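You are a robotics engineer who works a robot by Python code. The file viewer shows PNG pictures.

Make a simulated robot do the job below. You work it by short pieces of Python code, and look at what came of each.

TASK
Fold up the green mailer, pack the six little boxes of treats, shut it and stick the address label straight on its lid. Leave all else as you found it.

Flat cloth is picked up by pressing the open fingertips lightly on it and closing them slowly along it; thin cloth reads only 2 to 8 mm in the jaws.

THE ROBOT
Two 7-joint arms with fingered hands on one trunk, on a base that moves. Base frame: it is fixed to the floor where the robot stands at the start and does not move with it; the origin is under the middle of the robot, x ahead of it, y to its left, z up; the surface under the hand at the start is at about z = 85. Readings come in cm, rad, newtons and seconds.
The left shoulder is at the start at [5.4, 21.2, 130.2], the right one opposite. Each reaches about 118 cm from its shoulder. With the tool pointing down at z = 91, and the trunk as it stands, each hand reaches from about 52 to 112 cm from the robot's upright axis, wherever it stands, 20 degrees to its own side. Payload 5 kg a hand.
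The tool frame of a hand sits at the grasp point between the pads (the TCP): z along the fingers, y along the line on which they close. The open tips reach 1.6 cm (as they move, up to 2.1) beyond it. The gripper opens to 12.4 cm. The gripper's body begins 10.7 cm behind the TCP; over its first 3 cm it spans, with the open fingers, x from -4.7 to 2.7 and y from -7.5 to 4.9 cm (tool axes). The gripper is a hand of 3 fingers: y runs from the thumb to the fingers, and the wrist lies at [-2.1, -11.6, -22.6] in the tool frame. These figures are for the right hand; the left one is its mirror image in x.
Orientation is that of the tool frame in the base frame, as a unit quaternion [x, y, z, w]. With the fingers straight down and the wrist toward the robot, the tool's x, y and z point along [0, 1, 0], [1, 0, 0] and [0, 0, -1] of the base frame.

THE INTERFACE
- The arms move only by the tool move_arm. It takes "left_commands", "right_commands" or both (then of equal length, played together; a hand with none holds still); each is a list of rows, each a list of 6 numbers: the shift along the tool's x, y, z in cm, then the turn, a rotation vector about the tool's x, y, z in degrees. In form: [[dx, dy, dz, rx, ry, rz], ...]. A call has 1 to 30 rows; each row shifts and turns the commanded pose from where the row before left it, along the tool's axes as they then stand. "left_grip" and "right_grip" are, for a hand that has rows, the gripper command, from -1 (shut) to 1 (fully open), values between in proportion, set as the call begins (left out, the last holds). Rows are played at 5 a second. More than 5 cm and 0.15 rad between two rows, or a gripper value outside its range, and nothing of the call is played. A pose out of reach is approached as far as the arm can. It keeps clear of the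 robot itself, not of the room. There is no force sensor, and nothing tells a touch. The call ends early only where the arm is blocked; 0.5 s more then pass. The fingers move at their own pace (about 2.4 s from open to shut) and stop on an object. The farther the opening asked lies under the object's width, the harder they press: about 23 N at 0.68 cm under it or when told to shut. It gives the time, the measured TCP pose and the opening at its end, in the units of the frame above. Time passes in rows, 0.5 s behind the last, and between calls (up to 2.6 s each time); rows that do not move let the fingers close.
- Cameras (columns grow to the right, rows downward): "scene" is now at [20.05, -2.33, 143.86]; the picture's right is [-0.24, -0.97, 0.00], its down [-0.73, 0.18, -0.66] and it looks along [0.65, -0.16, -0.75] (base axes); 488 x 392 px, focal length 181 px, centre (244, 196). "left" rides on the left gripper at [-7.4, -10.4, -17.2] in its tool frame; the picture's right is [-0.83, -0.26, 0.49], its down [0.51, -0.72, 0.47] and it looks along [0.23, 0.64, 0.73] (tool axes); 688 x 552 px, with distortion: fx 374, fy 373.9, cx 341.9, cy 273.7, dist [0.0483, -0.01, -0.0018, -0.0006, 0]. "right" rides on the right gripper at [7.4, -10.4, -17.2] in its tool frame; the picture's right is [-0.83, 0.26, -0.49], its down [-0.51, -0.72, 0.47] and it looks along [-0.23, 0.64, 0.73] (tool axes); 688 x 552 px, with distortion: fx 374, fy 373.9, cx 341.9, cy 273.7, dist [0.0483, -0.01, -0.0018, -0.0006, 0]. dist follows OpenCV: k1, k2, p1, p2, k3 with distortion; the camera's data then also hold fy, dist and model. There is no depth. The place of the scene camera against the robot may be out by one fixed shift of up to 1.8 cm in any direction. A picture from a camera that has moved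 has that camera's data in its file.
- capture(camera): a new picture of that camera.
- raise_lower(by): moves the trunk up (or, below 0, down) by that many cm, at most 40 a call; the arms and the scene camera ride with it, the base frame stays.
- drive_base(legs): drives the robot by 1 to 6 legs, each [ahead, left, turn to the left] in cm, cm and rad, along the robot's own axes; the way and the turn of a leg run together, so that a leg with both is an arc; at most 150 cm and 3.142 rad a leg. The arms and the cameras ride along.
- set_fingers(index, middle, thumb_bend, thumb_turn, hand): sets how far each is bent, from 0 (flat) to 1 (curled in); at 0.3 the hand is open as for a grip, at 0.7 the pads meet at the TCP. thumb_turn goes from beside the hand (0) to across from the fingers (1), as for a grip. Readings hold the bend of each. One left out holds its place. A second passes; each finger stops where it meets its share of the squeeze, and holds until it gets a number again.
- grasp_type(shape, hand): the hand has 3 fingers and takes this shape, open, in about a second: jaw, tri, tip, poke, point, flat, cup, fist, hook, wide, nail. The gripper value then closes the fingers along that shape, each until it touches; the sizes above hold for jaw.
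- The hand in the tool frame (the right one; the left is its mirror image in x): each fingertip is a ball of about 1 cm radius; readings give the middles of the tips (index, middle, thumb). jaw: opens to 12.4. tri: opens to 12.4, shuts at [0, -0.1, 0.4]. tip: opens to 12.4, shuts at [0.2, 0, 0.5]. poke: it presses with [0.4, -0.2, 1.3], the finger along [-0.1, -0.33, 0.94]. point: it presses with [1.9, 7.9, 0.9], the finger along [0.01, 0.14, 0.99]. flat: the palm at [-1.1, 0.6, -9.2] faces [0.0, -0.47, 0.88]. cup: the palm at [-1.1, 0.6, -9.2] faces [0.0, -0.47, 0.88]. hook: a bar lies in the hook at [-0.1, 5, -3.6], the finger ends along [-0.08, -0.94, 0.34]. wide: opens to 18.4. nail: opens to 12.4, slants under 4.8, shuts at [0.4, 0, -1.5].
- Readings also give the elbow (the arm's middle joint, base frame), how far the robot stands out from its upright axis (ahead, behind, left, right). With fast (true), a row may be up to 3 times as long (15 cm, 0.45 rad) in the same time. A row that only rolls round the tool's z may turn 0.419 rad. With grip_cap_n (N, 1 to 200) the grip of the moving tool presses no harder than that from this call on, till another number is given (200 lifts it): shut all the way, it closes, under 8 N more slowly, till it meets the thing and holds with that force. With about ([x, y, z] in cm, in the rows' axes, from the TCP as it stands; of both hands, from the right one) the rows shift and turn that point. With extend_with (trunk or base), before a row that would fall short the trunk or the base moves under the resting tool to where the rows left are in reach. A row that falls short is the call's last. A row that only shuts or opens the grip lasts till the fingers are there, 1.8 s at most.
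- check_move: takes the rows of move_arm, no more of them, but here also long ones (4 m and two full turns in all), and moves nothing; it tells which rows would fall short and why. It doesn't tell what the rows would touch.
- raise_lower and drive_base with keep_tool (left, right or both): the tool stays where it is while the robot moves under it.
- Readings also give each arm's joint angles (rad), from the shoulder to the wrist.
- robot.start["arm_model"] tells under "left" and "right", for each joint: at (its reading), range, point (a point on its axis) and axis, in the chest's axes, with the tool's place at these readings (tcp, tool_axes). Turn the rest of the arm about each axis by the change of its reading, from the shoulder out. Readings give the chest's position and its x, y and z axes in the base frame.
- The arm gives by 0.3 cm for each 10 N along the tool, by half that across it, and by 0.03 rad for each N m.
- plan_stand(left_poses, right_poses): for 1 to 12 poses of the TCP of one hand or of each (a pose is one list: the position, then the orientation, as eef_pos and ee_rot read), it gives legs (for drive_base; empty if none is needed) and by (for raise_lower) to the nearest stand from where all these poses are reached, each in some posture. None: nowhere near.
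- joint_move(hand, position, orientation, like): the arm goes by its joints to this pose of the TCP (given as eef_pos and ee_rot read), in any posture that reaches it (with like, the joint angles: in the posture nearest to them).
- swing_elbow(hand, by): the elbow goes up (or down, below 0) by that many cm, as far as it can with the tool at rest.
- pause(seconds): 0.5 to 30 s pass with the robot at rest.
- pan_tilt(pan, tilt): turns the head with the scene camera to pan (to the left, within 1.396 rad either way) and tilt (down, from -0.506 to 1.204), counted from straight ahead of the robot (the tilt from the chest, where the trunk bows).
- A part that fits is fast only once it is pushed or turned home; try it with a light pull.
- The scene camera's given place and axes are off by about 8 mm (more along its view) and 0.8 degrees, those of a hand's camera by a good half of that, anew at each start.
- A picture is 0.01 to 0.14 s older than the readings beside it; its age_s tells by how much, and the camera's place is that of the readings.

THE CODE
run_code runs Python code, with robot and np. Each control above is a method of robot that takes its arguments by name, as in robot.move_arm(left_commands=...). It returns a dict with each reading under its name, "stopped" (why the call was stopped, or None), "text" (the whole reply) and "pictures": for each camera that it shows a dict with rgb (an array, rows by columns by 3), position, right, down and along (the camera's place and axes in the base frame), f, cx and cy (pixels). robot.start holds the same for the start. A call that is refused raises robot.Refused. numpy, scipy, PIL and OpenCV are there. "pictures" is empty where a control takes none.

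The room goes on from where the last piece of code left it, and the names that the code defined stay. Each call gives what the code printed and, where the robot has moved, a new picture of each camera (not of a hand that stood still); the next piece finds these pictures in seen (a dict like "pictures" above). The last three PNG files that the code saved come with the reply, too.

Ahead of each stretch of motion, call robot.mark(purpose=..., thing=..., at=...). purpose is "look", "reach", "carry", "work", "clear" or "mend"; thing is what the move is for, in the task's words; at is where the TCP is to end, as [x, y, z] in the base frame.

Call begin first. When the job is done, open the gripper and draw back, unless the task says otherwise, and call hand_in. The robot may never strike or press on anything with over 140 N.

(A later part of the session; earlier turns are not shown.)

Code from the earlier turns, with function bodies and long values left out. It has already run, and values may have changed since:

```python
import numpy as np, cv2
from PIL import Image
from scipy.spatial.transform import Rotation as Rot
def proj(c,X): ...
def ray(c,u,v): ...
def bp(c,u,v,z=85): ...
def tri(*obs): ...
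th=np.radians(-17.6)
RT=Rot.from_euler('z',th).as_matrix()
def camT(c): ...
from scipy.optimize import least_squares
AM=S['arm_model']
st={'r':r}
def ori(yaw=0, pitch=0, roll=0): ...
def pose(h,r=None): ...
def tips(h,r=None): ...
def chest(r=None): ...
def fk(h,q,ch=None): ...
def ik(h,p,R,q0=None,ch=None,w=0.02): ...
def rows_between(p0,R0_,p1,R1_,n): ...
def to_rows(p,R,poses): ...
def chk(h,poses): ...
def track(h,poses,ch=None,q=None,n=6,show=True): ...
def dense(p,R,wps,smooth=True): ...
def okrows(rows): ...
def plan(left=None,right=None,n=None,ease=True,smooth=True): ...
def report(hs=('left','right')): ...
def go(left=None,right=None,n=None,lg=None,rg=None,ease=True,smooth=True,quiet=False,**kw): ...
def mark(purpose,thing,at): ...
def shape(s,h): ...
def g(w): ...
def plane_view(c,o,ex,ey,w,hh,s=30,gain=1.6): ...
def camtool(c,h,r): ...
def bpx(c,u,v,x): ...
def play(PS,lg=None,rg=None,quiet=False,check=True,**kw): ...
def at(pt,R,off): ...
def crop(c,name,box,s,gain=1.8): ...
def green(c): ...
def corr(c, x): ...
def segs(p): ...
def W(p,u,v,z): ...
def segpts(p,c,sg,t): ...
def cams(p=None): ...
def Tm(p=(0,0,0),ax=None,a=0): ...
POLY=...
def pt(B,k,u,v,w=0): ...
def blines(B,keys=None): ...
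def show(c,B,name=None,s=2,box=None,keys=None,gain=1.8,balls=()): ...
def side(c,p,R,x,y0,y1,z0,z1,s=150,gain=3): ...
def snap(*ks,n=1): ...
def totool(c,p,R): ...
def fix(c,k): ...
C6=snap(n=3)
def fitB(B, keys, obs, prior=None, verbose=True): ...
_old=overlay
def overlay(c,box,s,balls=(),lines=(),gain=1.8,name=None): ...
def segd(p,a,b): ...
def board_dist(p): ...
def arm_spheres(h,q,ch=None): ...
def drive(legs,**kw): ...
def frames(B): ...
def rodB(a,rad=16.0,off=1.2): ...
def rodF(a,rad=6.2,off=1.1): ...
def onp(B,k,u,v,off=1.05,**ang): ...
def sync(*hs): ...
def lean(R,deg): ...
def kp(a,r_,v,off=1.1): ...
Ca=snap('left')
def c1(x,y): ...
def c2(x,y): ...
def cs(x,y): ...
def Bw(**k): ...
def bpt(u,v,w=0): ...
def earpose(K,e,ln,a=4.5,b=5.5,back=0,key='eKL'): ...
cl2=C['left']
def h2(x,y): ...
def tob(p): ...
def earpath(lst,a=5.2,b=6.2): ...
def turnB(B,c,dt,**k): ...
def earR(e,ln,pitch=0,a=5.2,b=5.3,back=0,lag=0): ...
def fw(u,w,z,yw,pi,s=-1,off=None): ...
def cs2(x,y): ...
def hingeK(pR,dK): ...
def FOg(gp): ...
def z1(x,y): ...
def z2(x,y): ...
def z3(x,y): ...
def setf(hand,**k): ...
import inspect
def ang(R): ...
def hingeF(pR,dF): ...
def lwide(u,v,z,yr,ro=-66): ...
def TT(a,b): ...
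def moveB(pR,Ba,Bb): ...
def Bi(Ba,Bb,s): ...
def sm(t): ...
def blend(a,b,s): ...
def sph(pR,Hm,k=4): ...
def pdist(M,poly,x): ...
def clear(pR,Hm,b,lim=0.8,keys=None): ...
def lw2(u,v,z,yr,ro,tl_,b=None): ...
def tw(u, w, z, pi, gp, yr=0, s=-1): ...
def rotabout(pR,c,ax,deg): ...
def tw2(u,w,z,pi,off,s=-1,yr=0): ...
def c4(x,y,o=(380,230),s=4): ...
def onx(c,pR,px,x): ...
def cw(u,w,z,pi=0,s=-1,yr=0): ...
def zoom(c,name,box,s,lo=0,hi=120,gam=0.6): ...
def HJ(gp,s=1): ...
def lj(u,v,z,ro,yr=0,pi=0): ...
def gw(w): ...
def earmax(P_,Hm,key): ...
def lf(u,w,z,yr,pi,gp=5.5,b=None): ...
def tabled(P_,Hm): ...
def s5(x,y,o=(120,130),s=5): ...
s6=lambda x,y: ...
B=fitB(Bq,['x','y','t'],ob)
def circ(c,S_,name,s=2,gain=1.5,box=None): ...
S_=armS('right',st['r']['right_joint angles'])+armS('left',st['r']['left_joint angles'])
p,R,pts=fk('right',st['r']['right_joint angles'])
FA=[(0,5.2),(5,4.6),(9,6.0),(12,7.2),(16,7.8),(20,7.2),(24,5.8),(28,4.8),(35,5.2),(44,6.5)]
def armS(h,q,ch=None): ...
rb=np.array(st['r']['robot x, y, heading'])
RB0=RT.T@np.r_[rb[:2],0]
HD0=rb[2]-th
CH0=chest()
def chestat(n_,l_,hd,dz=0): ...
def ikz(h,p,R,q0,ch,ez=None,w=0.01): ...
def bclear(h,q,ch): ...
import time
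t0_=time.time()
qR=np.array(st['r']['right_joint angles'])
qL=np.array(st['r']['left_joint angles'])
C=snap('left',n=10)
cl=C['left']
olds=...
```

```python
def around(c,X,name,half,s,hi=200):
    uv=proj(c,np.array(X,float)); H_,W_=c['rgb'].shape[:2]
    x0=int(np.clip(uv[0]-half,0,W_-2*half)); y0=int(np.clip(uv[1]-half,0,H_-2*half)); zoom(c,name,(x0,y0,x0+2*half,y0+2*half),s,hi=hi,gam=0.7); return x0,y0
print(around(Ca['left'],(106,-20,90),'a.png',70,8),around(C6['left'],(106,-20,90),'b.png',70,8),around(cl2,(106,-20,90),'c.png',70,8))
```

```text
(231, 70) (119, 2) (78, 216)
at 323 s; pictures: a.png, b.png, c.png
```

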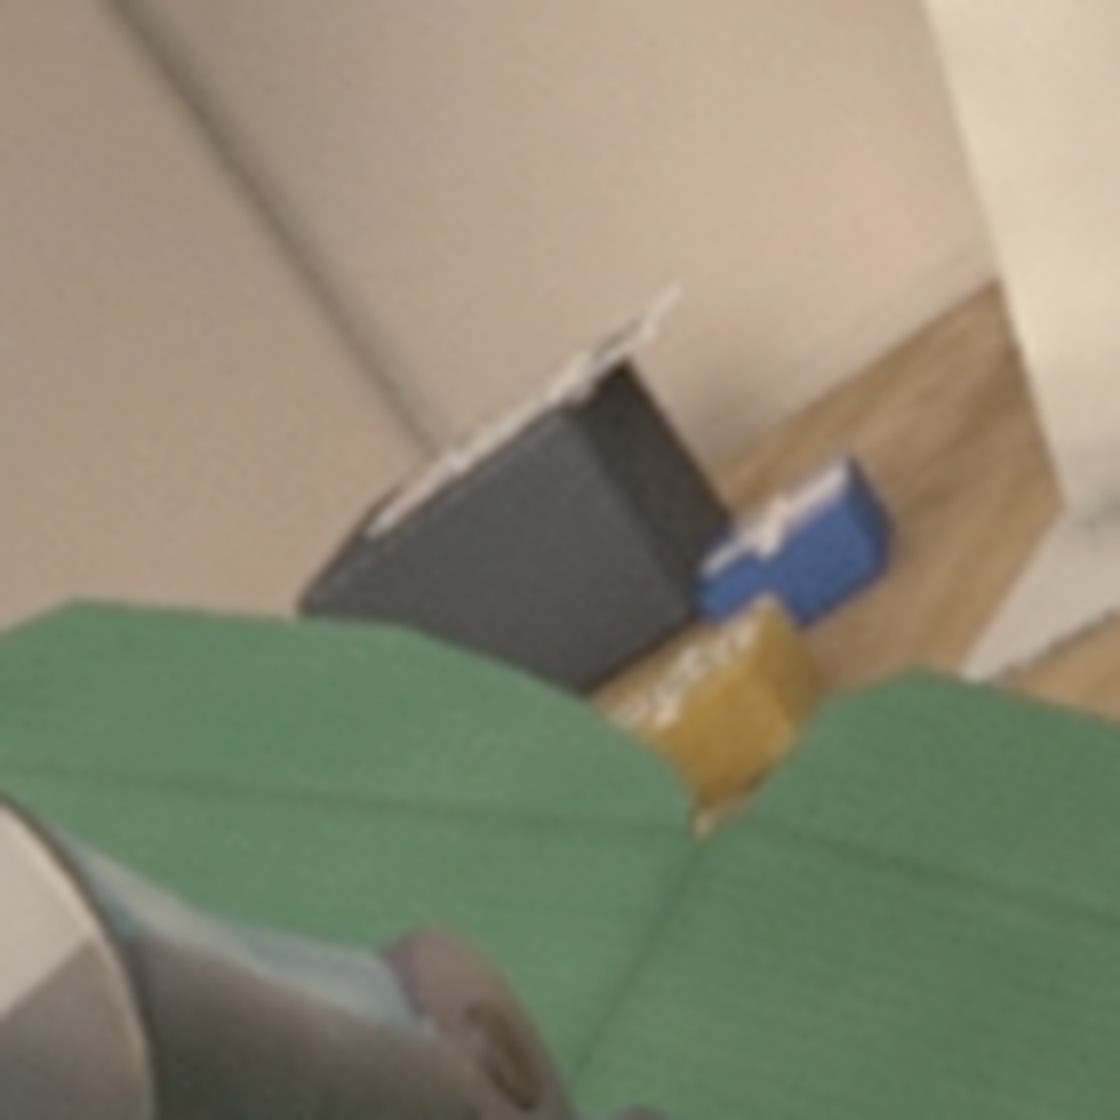

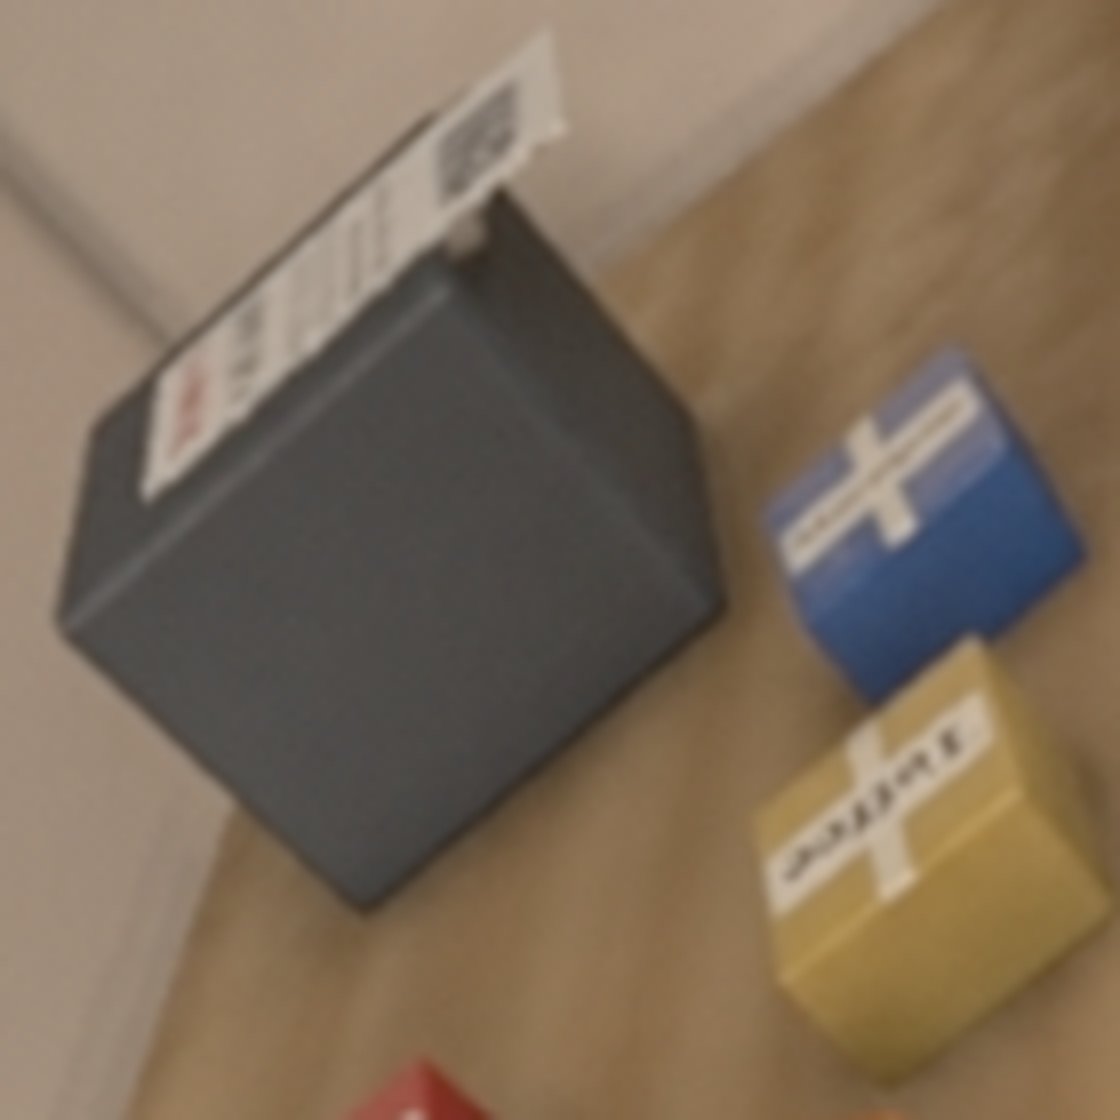

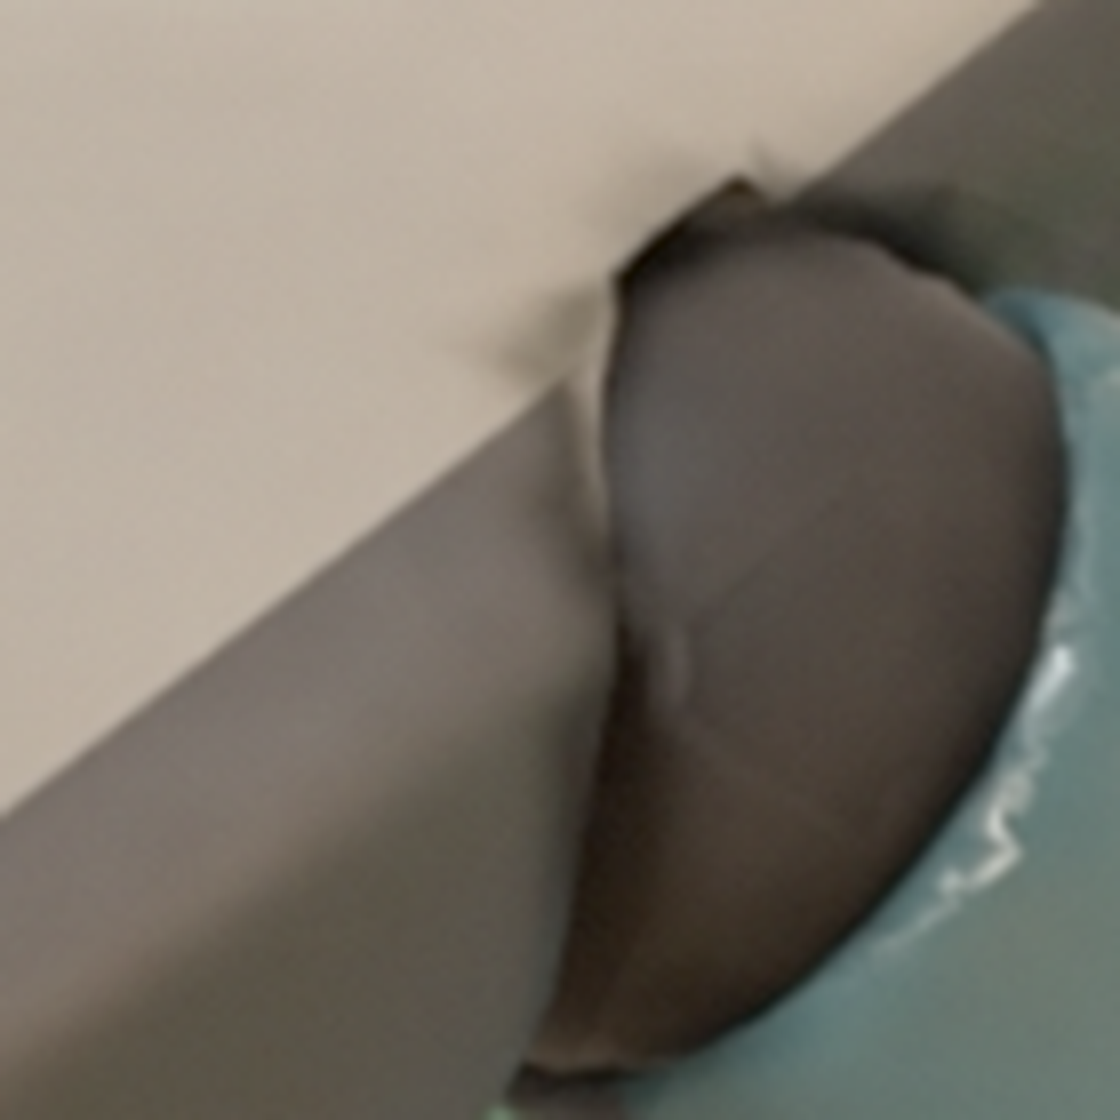

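```python
c=C6['left']; f8=lambda x,y:(119+x/8-0.5,2+y/8-0.5)
def hgt(c,base,px):
    s=least_squares(lambda z:proj(c,np.r_[base[:2],z[0]])-px,[90]); return s.x[0],np.round(s.fun,1)
for nm,bot,tp in [('blk FL',(722,605),(445,285)),('blk BL',(365,912),(62,628)),('blk FR',(690,415),(435,115)),('blue FL',(1085,555),(1012,435)),('blue BL',(875,700),(805,615)),('yel FL',(1112,905),(1020,792)),('yel BL',(885,1088),(785,985))]:
    b_=bp(c,*f8(*bot),85.05); print(nm,b_.round(1),hgt(c,b_,f8(*tp)))
for z in (94,95): print(z,[bp(c,*f8(*q),z).round(1).tolist() for q in [(566,130),(548,30),(160,375),(146,500)]])
print('blue top',[bp(c,*f8(*q),88.2).round(1).tolist() for q in [(1012,435),(955,345),(765,515),(805,615)]])
print('yel top',[bp(c,*f8(*q),88.2).round(1).tolist() for q in [(1020,792),(975,638),(755,815),(785,985)]])
zoom(c,'b.png',(60,0,360,300),4,hi=200,gam=0.7)
print(tri((c,*f8(548,30)),(cl,70+360/11-.5,30+178/11-.5),(Ca['left'],231+680/8-.5,70+288/8-.5)))
```

```text
blk FL [108.5 -30.2  85. ] (np.float64(92.15707449348874), array([ 0., -0.]))
blk BL [118.8 -27.7  85. ] (np.float64(92.21116216885032), array([ 0., -0.]))
blk FR [110.9 -41.9  85. ] (np.float64(92.2122841406698), array([ 0.5, -0.4]))
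blue FL [ 98.3 -21.   85. ] (np.float64(87.30598333230469), array([-1.4,  1. ]))
blue BL [103.5 -21.1  85. ] (np.float64(86.8889845163797), array([-0.1,  0.1]))
yel FL [97.4 -8.5 85. ] (np.float64(87.23819028779992), array([-0.1,  0.1]))
yel BL [102.2  -7.4  85. ] (np.float64(87.24215101288196), array([ 0.1, -0.1]))
94 [[102.2, -23.9, 94.0], [103.7, -30.7, 94.0], [114.0, -29.3, 94.0], [112.4, -22.4, 94.0]]
95 [[100.2, -18.6, 95.0], [101.6, -24.8, 95.0], [111.0, -23.6, 95.0], [109.6, -17.2, 95.0]]
blue top [[97.2, -18.1, 88.2], [98.7, -23.5, 88.2], [103.3, -22.3, 88.2], [101.8, -17.0, 88.2]]
yel top [[96.5, -6.1, 88.2], [97.6, -11.8, 88.2], [102.3, -11.0, 88.2], [101.0, -5.0, 88.2]]
(array([107.16, -39.88,  92.52]), [0.13980422510503104, 0.14875956376399696, 0.1600263610577465])
at 323 s; pictures: b.png
```

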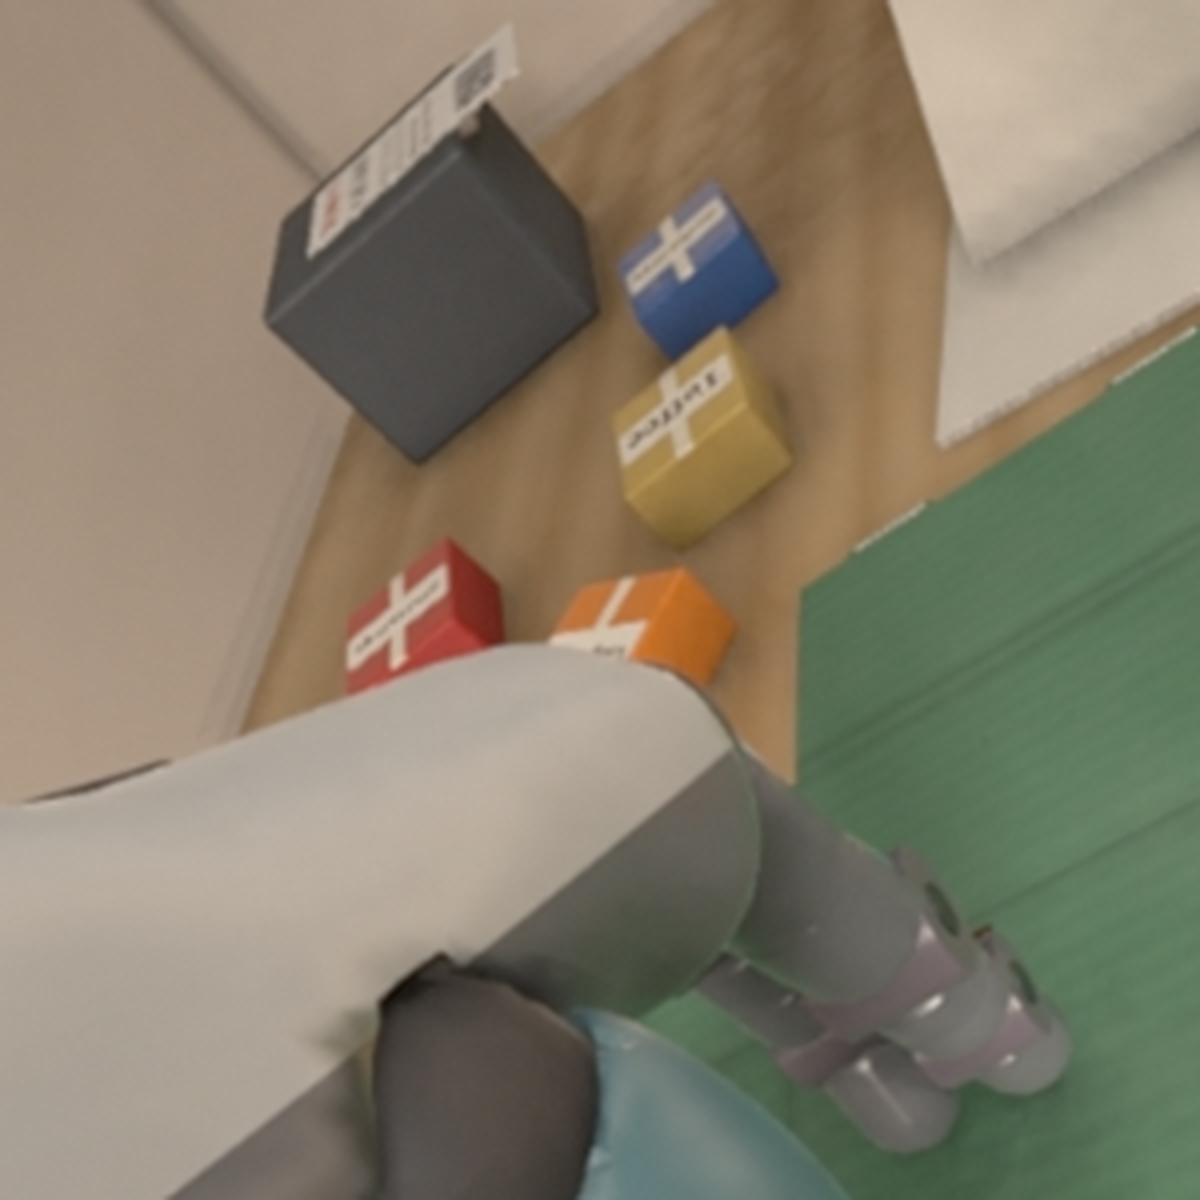

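```python
C=snap('left','right','scene',n=3)
report()
print({k:(round(v,1) if isinstance(v,(int,float)) else v) for k,v in B.items()})
import inspect
show(C['scene'],B,'s.png',2)
show(C['left'],B,'l.png',2)
show(C['right'],B,'r.png',2)
```

```text
left p [60.33 42.26 87.13] dev [-0.13 -0.31  0.68] rot [-0.08 -0.14  0.24] gap 0.52 wide elbow [27.65 82.31 99.75] 
   tips [[59.66, 41.72, 86.63], [61.9, 42.14, 86.84], [59.89, 44.2, 86.94]] tool [[-0.76, 0.39, 0.5], [1.52, 0.44, 0.29], [-0.03, -1.99, 0.19]] 
   q [0.988, 0.648, -0.745, 1.852, 1.255, -1.299, -0.579]
right p [64.91 19.03 87.09] dev [-0.03  0.11  0.09] rot [0.02 0.36 0.33] gap 0.57 jaw elbow [ 33.26 -17.14 108.5 ] 
   tips [[64.1, 19.48, 86.68], [66.21, 20.04, 86.79], [65.29, 17.36, 86.83]] tool [[0.67, 0.63, 0.42], [-1.51, 0.68, 0.29], [0.02, -1.71, 0.26]] 
   q [1.255, 0.754, -1.002, 1.578, 1.688, -1.361, -1.171]
{'x': 62.3, 'y': 30.9, 't': 12.3, 'z': 85.2, 'F': 89, 'K': 89, 'Lid': -9.5, 'T': 0, 'eFL': 90, 'eFR': 90, 'eKL': 90, 'eKR': 90, 'SL': 90, 'SR': 90, 's1L': 90, 's2L': 90, 's1R': 90, 's2R': 90, 'fL': 0, 'fR': 0, 'pitch': 0, 'roll': 0}
at 323 s; pictures: s.png, l.png, r.png
```

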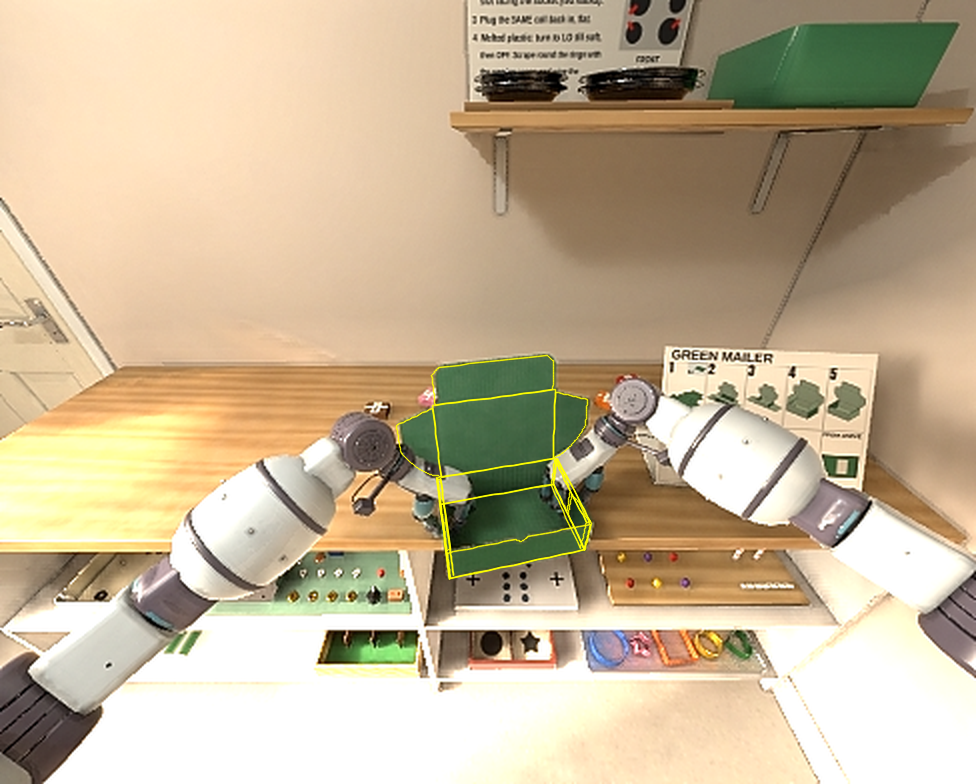

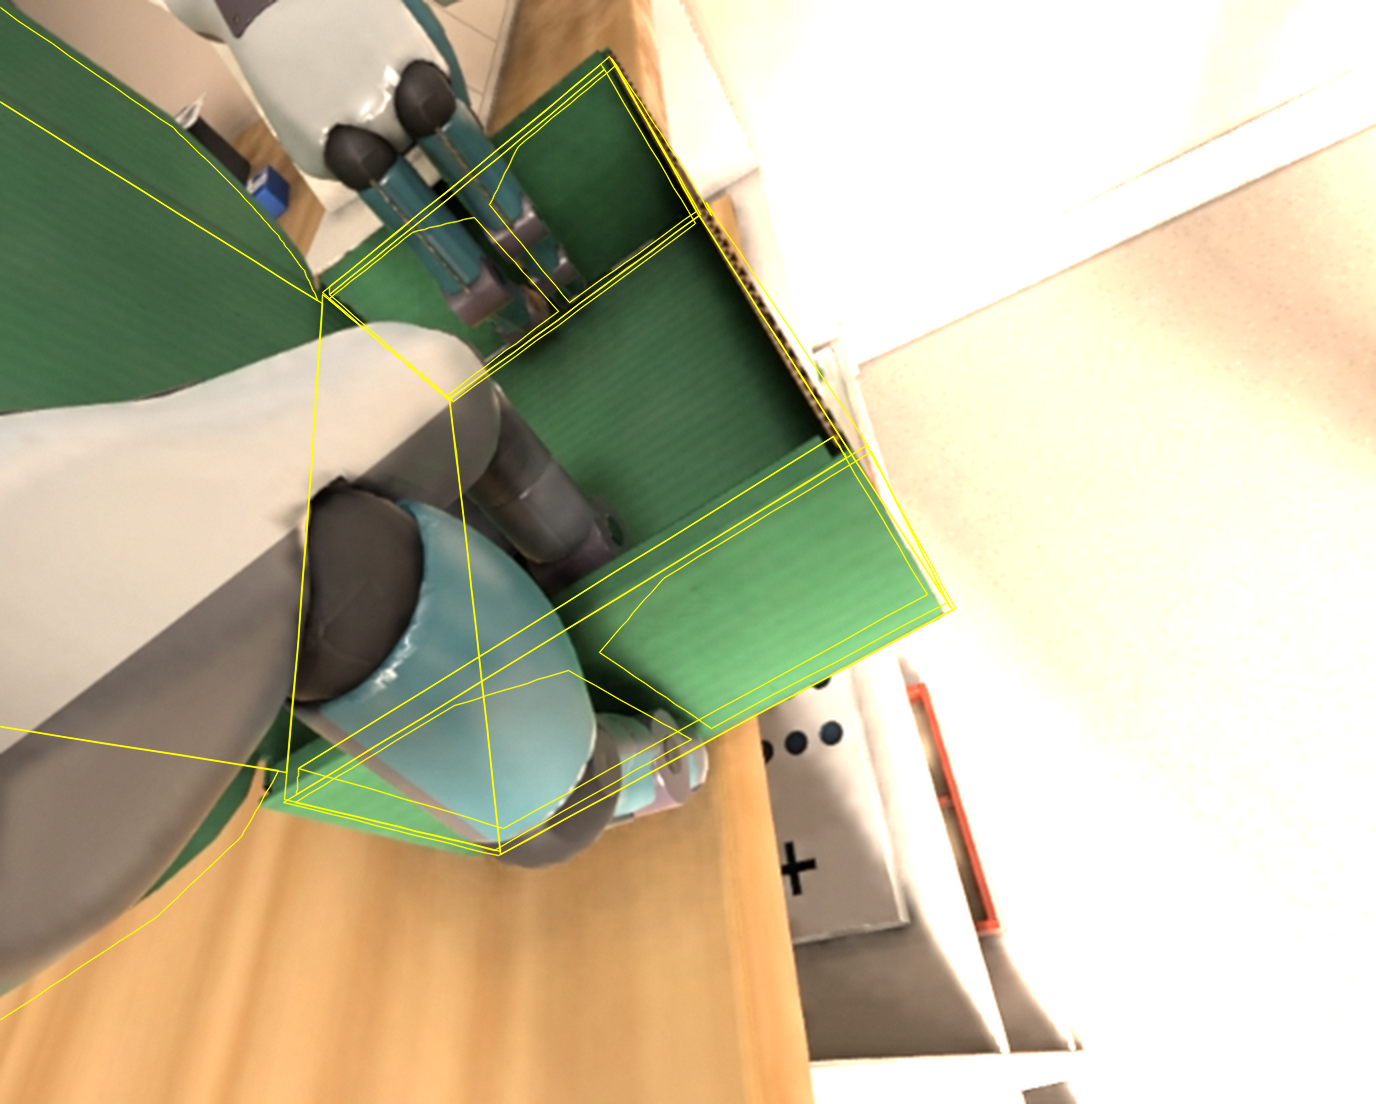

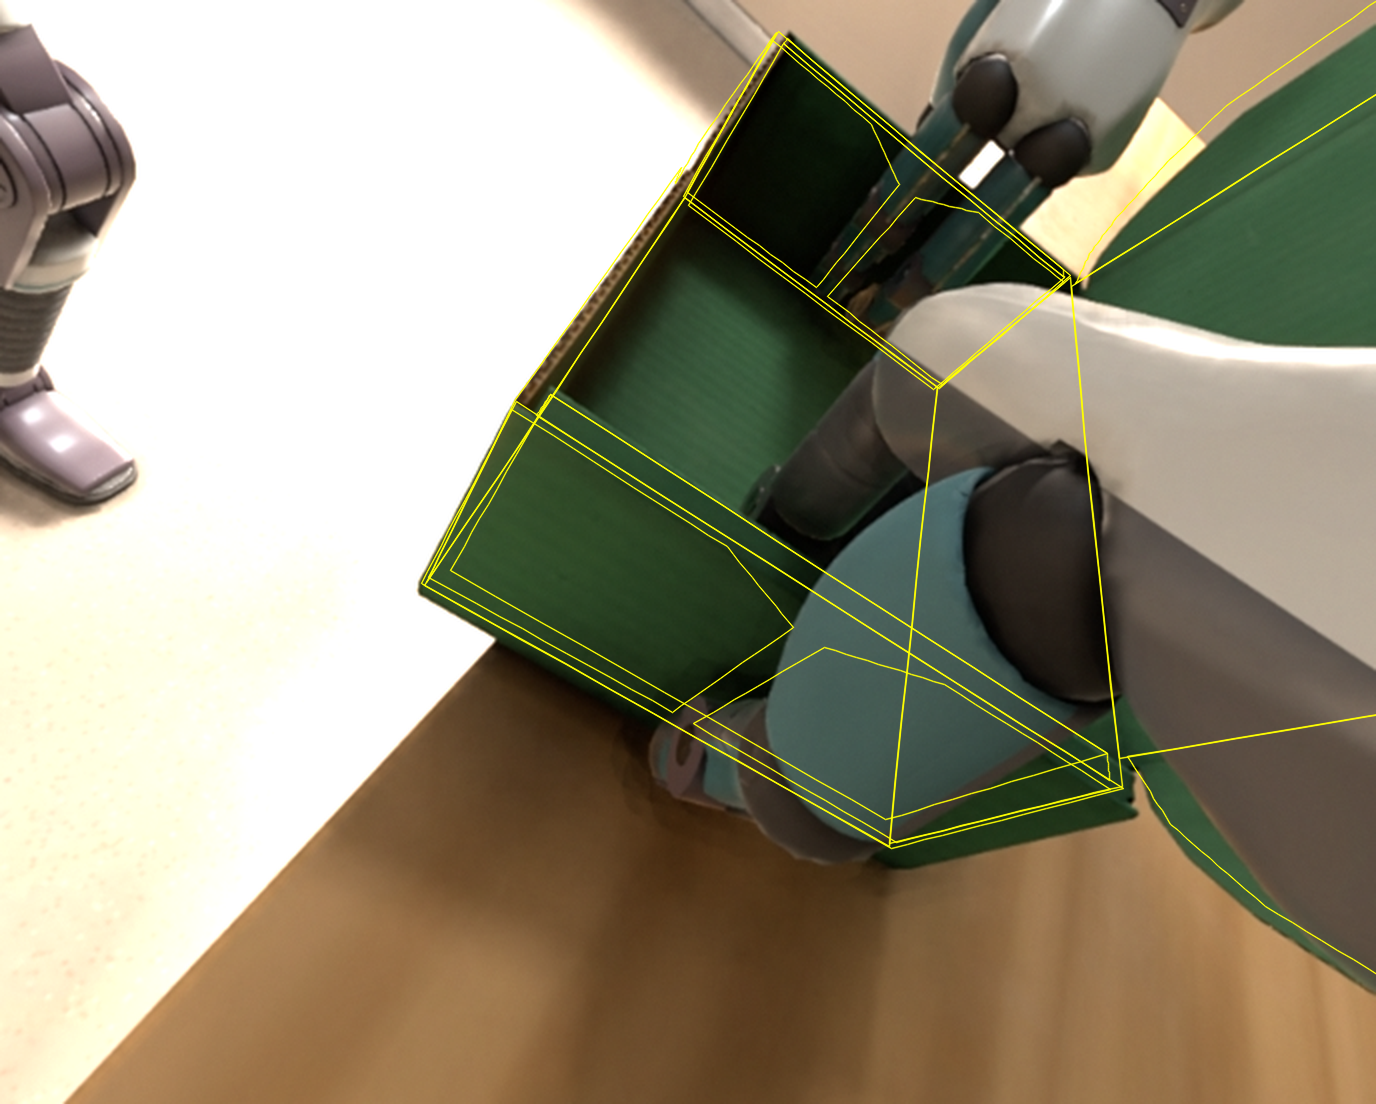

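```python
print(FA)
def lclear(h,q,ch,b):
    M=frames(b); return min(pdist(M[k],POLY[k],x)-r_ for x,r_ in armS(h,q,ch)[:len(FA)+8] for k in ('Lid','T','fL','fR'))
TR_={'orange':(103.5,-0.7),'red':(112.5,-9),'yellow':(100.5,-11),'blue':(101.3,-24)}
q0=np.array(st['r']['left_joint angles'])
import time; t0=time.time()
for stand in [(26,5,-20),(22,5,-20),(18,5,-15),(22,12,-15),(22,-3,-10)]:
    ch=chestat(*stand,dz=5)
    for nm in ('blue','yellow'):
        for yw,ro in [(-90,0),(-110,0),(-90,15),(-100,-15)]:
            o=[]
            for ez in (118,126,134,142):
                q,e=ikz('left',np.r_[TR_[nm],87.1],ori(yw,0,ro),[1.3,1.0,-1.2,1.0,1.5,-1,-0.6],ch,ez)
                el=fk('left',q,ch)[2][3]
                o.append('ez%.0f(%.0f,%.0f) e%.1f bd%.1f lid%.1f/%.1f'%(el[2],el[0],el[1],e,bclear('left',q,ch),lclear('left',q,ch,Bw(x=72,y=32,t=0)),lclear('left',q,ch,Bw(x=74,y=42,t=12))))
            print(stand,nm,yw,ro,' | '.join(o))
print(time.time()-t0)
zoom(C['scene'],'a.png',(280,170,340,220),14,hi=200,gam=0.8)
```

```text
[(0, 5.2), (5, 4.6), (9, 6.0), (12, 7.2), (16, 7.8), (20, 7.2), (24, 5.8), (28, 4.8), (35, 5.2), (44, 6.5)]
(26, 5, -20) blue -90 0 ez118(83,26) e0.0 bd1.3 lid-3.9/3.5 | ez126(85,25) e0.0 bd2.7 lid3.6/8.4 | ez134(86,20) e0.0 bd4.1 lid11.3/16.8 | ez138(86,17) e0.1 bd4.7 lid15.0/21.8
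(26, 5, -20) blue -110 0 ez118(83,22) e0.0 bd2.6 lid-3.9/6.6 | ez126(85,21) e0.0 bd4.1 lid3.7/10.8 | ez134(86,16) e0.0 bd5.5 lid12.3/19.4 | ez134(86,16) e0.1 bd5.6 lid13.0/20.0
(26, 5, -20) blue -90 15 ez118(83,28) e0.0 bd-1.8 lid-3.7/1.9 | ez126(85,27) e0.0 bd-0.6 lid3.1/7.0 | ez134(86,23) e0.0 bd0.7 lid10.1/15.5 | ez141(85,16) e0.0 bd2.1 lid16.3/24.3
(26, 5, -20) blue -100 -15 ez118(83,19) e0.0 bd3.5 lid-2.2/8.8 | ez126(85,17) e0.0 bd5.3 lid4.8/13.8 | ez130(85,15) e0.1 bd6.1 lid9.8/18.3 | ez130(85,15) e0.2 bd6.2 lid10.0/18.4
(26, 5, -20) yellow -90 0 ez118(80,38) e0.0 bd5.4 lid-4.4/-0.3 | ez126(83,37) e0.0 bd5.4 lid2.2/3.6 | ez134(85,33) e0.0 bd5.4 lid6.0/10.4 | ez140(86,28) e0.0 bd5.3 lid8.6/15.2
(26, 5, -20) yellow -110 0 ez118(81,35) e0.0 bd9.3 lid-3.0/0.4 | ez126(84,34) e0.0 bd9.3 lid2.8/4.4 | ez134(86,30) e0.0 bd9.3 lid8.5/12.2 | ez137(86,27) e0.1 bd9.2 lid10.3/15.9
(26, 5, -20) yellow -90 15 ez118(79,40) e0.0 bd3.1 lid-3.8/0.4 | ez126(82,39) e0.0 bd3.1 lid-0.5/3.0 | ez134(85,35) e0.0 bd3.1 lid2.9/9.5 | ez142(85,29) e0.0 bd3.1 lid6.8/14.2
(26, 5, -20) yellow -100 -15 ez118(82,32) e0.0 bd10.3 lid-3.5/0.5 | ez126(85,31) e0.0 bd10.3 lid3.4/5.0 | ez134(86,26) e0.0 bd10.3 lid9.3/13.6 | ez134(86,26) e0.1 bd10.1 lid9.5/13.9
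(22, 5, -20) blue -90 0 ez118(79,24) e0.0 bd-0.3 lid-0.8/7.6 | ez126(81,22) e0.0 bd1.3 lid4.0/11.0 | ez134(82,18) e0.0 bd2.8 lid11.6/19.0 | ez135(82,16) e0.1 bd3.1 lid13.4/21.2
(22, 5, -20) blue -110 0 ez118(79,19) e0.0 bd0.6 lid0.0/10.4 | ez126(81,18) e0.0 bd2.6 lid4.9/14.2 | ez132(81,15) e0.0 bd3.8 lid11.4/20.1 | ez132(81,15) e0.2 bd3.8 lid11.6/20.2
(22, 5, -20) blue -90 15 ez118(79,27) e0.0 bd-2.9 lid-2.1/5.6 | ez126(81,25) e0.0 bd-1.5 lid3.0/9.2 | ez134(82,21) e0.0 bd-0.1 lid10.1/17.0 | ez140(81,15) e0.0 bd1.1 lid15.6/24.0
(22, 5, -20) blue -100 -15 ez118(78,14) e0.0 bd0.8 lid3.4/13.5 | ez126(80,12) e0.0 bd3.0 lid8.1/18.9 | ez127(80,12) e0.1 bd3.3 lid9.6/20.1 | ez128(80,12) e0.3 bd3.5 lid9.7/20.0
(22, 5, -20) yellow -90 0 ez118(77,36) e0.0 bd5.4 lid-3.3/2.7 | ez126(80,35) e0.0 bd5.4 lid0.8/5.3 | ez134(82,31) e0.0 bd5.4 lid5.1/11.5 | ez138(82,28) e0.1 bd5.3 lid7.3/14.5
(22, 5, -20) yellow -110 0 ez118(78,32) e0.0 bd8.2 lid-4.6/4.1 | ez126(81,31) e0.0 bd8.8 lid1.8/6.6 | ez134(82,27) e0.0 bd8.9 lid7.6/13.6 | ez136(82,26) e0.1 bd8.8 lid8.8/15.3
(22, 5, -20) yellow -90 15 ez118(76,39) e0.0 bd3.1 lid-4.5/3.2 | ez126(79,38) e0.0 bd3.1 lid-1.8/4.8 | ez134(81,34) e0.0 bd3.1 lid2.3/10.6 | ez141(82,28) e0.0 bd3.1 lid6.2/14.2
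(22, 5, -20) yellow -100 -15 ez118(79,28) e0.0 bd8.8 lid-4.4/4.8 | ez126(81,27) e0.0 bd9.5 lid1.9/7.9 | ez132(82,24) e0.0 bd9.5 lid6.9/13.7 | ez132(82,24) e0.2 bd9.5 lid7.1/13.8
(18, 5, -15) blue -90 0 ez118(73,19) e0.0 bd-3.0 lid4.8/14.3 | ez126(75,18) e0.0 bd-0.9 lid7.5/17.0 | ez131(75,14) e0.1 bd0.4 lid12.1/21.8 | ez131(75,14) e0.2 bd0.4 lid12.2/22.0
(18, 5, -15) blue -110 0 ez118(71,10) e0.0 bd-3.6 lid8.6/19.5 | ez126(73,10) e0.0 bd-0.3 lid12.4/22.7 | ez127(74,10) e0.2 bd0.2 lid12.8/23.1 | ez127(74,10) e0.4 bd0.4 lid12.7/23.0
(18, 5, -15) blue -90 15 ez118(73,24) e0.0 bd-4.5 lid2.4/11.7 | ez126(76,22) e0.0 bd-2.8 lid5.3/13.9 | ez134(76,18) e0.0 bd-1.1 lid11.9/21.0 | ez136(76,15) e0.1 bd-0.4 lid14.2/23.3
(18, 5, -15) blue -100 -15 ez121(70,5) e1.6 bd-2.4 lid13.0/24.3 | ez122(70,5) e1.6 bd-2.3 lid13.4/24.7 | ez122(71,5) e1.6 bd-2.1 lid13.1/24.2 | ez123(71,6) e1.7 bd-1.6 lid13.1/23.8
(18, 5, -15) yellow -90 0 ez118(73,32) e0.0 bd5.4 lid-4.1/6.2 | ez126(75,31) e0.0 bd5.4 lid-0.0/8.7 | ez134(76,27) e0.0 bd5.3 lid5.0/13.0 | ez135(77,26) e0.1 bd5.2 lid5.6/13.7
(18, 5, -15) yellow -110 0 ez118(73,27) e0.0 bd6.2 lid-1.0/8.4 | ez126(76,26) e0.0 bd6.9 lid2.1/11.1 | ez132(76,23) e0.0 bd7.0 lid6.7/14.5 | ez132(76,23) e0.2 bd6.9 lid6.8/14.6
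(18, 5, -15) yellow -90 15 ez118(72,36) e0.0 bd3.1 lid-4.6/5.1 | ez126(74,35) e0.0 bd3.1 lid-1.9/7.7 | ez134(76,31) e0.0 bd3.1 lid2.1/11.2 | ez139(76,27) e0.1 bd3.1 lid5.1/13.7
(18, 5, -15) yellow -100 -15 ez118(73,21) e0.0 bd5.6 lid0.2/10.4 | ez126(75,20) e0.0 bd6.3 lid4.0/14.1 | ez127(76,19) e0.1 bd6.3 lid5.3/14.7 | ez128(76,20) e0.3 bd6.4 lid5.3/14.7
(22, 12, -15) blue -90 0 ez118(76,22) e0.0 bd-1.5 lid1.7/10.8 | ez126(78,20) e0.0 bd0.2 lid5.3/13.6 | ez131(78,17) e0.0 bd1.2 lid10.8/19.3 | ez132(78,17) e0.2 bd1.3 lid11.0/19.5
(22, 12, -15) blue -110 0 ez118(74,14) e0.0 bd-2.2 lid6.0/15.6 | ez126(76,13) e0.0 bd0.6 lid9.1/19.7 | ez127(76,13) e0.2 bd1.1 lid9.8/20.2 | ez127(76,14) e0.4 bd1.3 lid9.8/20.0
(22, 12, -15) blue -90 15 ez118(77,26) e0.0 bd-3.4 lid-0.8/7.5 | ez126(79,24) e0.0 bd-2.0 lid3.6/10.7 | ez134(79,20) e0.0 bd-0.6 lid10.7/18.7 | ez137(78,16) e0.1 bd0.0 lid14.3/23.0
(22, 12, -15) blue -100 -15 ez121(73,9) e1.4 bd-1.7 lid10.9/21.4 | ez122(72,8) e1.4 bd-1.7 lid11.3/21.9 | ez122(73,9) e1.4 bd-1.3 lid11.1/21.3 | ez123(74,10) e1.5 bd-0.8 lid10.7/21.0
(22, 12, -15) yellow -90 0 ez118(77,36) e0.0 bd5.4 lid-3.2/2.7 | ez126(79,35) e0.0 bd5.4 lid0.7/5.5 | ez134(81,30) e0.0 bd5.3 lid5.0/11.9 | ez136(80,29) e0.1 bd5.2 lid6.1/13.6
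(22, 12, -15) yellow -110 0 ez118(77,31) e0.0 bd7.9 lid-4.1/4.9 | ez126(80,30) e0.0 bd8.4 lid1.6/7.4 | ez133(80,27) e0.0 bd8.4 lid6.7/13.4 | ez133(80,27) e0.2 bd8.3 lid6.9/13.6
(22, 12, -15) yellow -90 15 ez118(77,39) e0.0 bd3.1 lid-4.6/2.8 | ez126(79,38) e0.0 bd3.1 lid-1.7/4.7 | ez134(80,34) e0.0 bd3.1 lid2.2/10.7 | ez140(80,28) e0.0 bd3.1 lid5.8/13.9
(22, 12, -15) yellow -100 -15 ez118(77,27) e0.0 bd8.0 lid-4.2/6.9 | ez126(79,25) e0.0 bd8.6 lid1.7/9.9 | ez129(80,24) e0.1 bd8.5 lid4.2/12.4 | ez129(80,24) e0.3 bd8.5 lid4.4/12.4
(22, -3, -10) blue -90 0 ez118(75,21) e0.0 bd-1.9 lid2.4/11.8 | ez126(78,20) e0.0 bd0.0 lid5.7/14.1 | ez134(79,15) e0.0 bd1.9 lid12.8/21.5 | ez135(79,15) e0.1 bd2.2 lid13.9/22.8
(22, -3, -10) blue -110 0 ez118(76,16) e0.0 bd-1.2 lid3.8/13.6 | ez126(78,15) e0.0 bd1.5 lid7.4/17.5 | ez131(78,12) e0.1 bd2.9 lid13.0/22.5 | ez132(78,12) e0.2 bd2.9 lid13.1/22.6
(22, -3, -10) blue -90 15 ez118(75,25) e0.0 bd-4.0 lid0.9/9.8 | ez126(77,23) e0.0 bd-2.4 lid4.3/12.1 | ez134(79,19) e0.0 bd-0.6 lid10.9/19.1 | ez139(79,15) e0.1 bd0.6 lid15.3/24.2
(22, -3, -10) blue -100 -15 ez118(75,10) e0.0 bd-1.1 lid8.0/17.6 | ez126(77,9) e0.0 bd1.8 lid11.4/22.1 | ez127(77,8) e0.2 bd2.1 lid12.2/23.0 | ez127(77,9) e0.3 bd2.2 lid12.2/23.0
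(22, -3, -10) yellow -90 0 ez118(73,32) e0.0 bd5.4 lid-4.3/6.1 | ez126(76,32) e0.0 bd5.4 lid-0.1/8.3 | ez134(78,28) e0.0 bd5.4 lid4.9/12.8 | ez137(78,25) e0.1 bd5.2 lid6.7/14.4
(22, -3, -10) yellow -110 0 ez118(74,28) e0.0 bd6.7 lid-1.8/7.8 | ez126(77,28) e0.0 bd7.4 lid1.7/10.0 | ez134(78,24) e0.0 bd7.6 lid7.8/15.2 | ez135(78,23) e0.1 bd7.6 lid8.5/15.7
(22, -3, -10) yellow -90 15 ez118(71,36) e0.0 bd3.1 lid-4.4/5.2 | ez126(74,35) e0.0 bd3.1 lid-1.9/7.8 | ez134(77,32) e0.0 bd3.1 lid2.1/11.2 | ez140(78,26) e0.0 bd3.1 lid5.8/14.2
(22, -3, -10) yellow -100 -15 ez118(75,24) e0.0 bd6.8 lid-2.2/8.5 | ez126(77,23) e0.0 bd7.6 lid2.4/12.2 | ez131(79,20) e0.1 bd7.7 lid6.9/15.6 | ez131(79,20) e0.2 bd7.7 lid7.1/15.7
25.332542419433594
at 323 s; pictures: a.png
```

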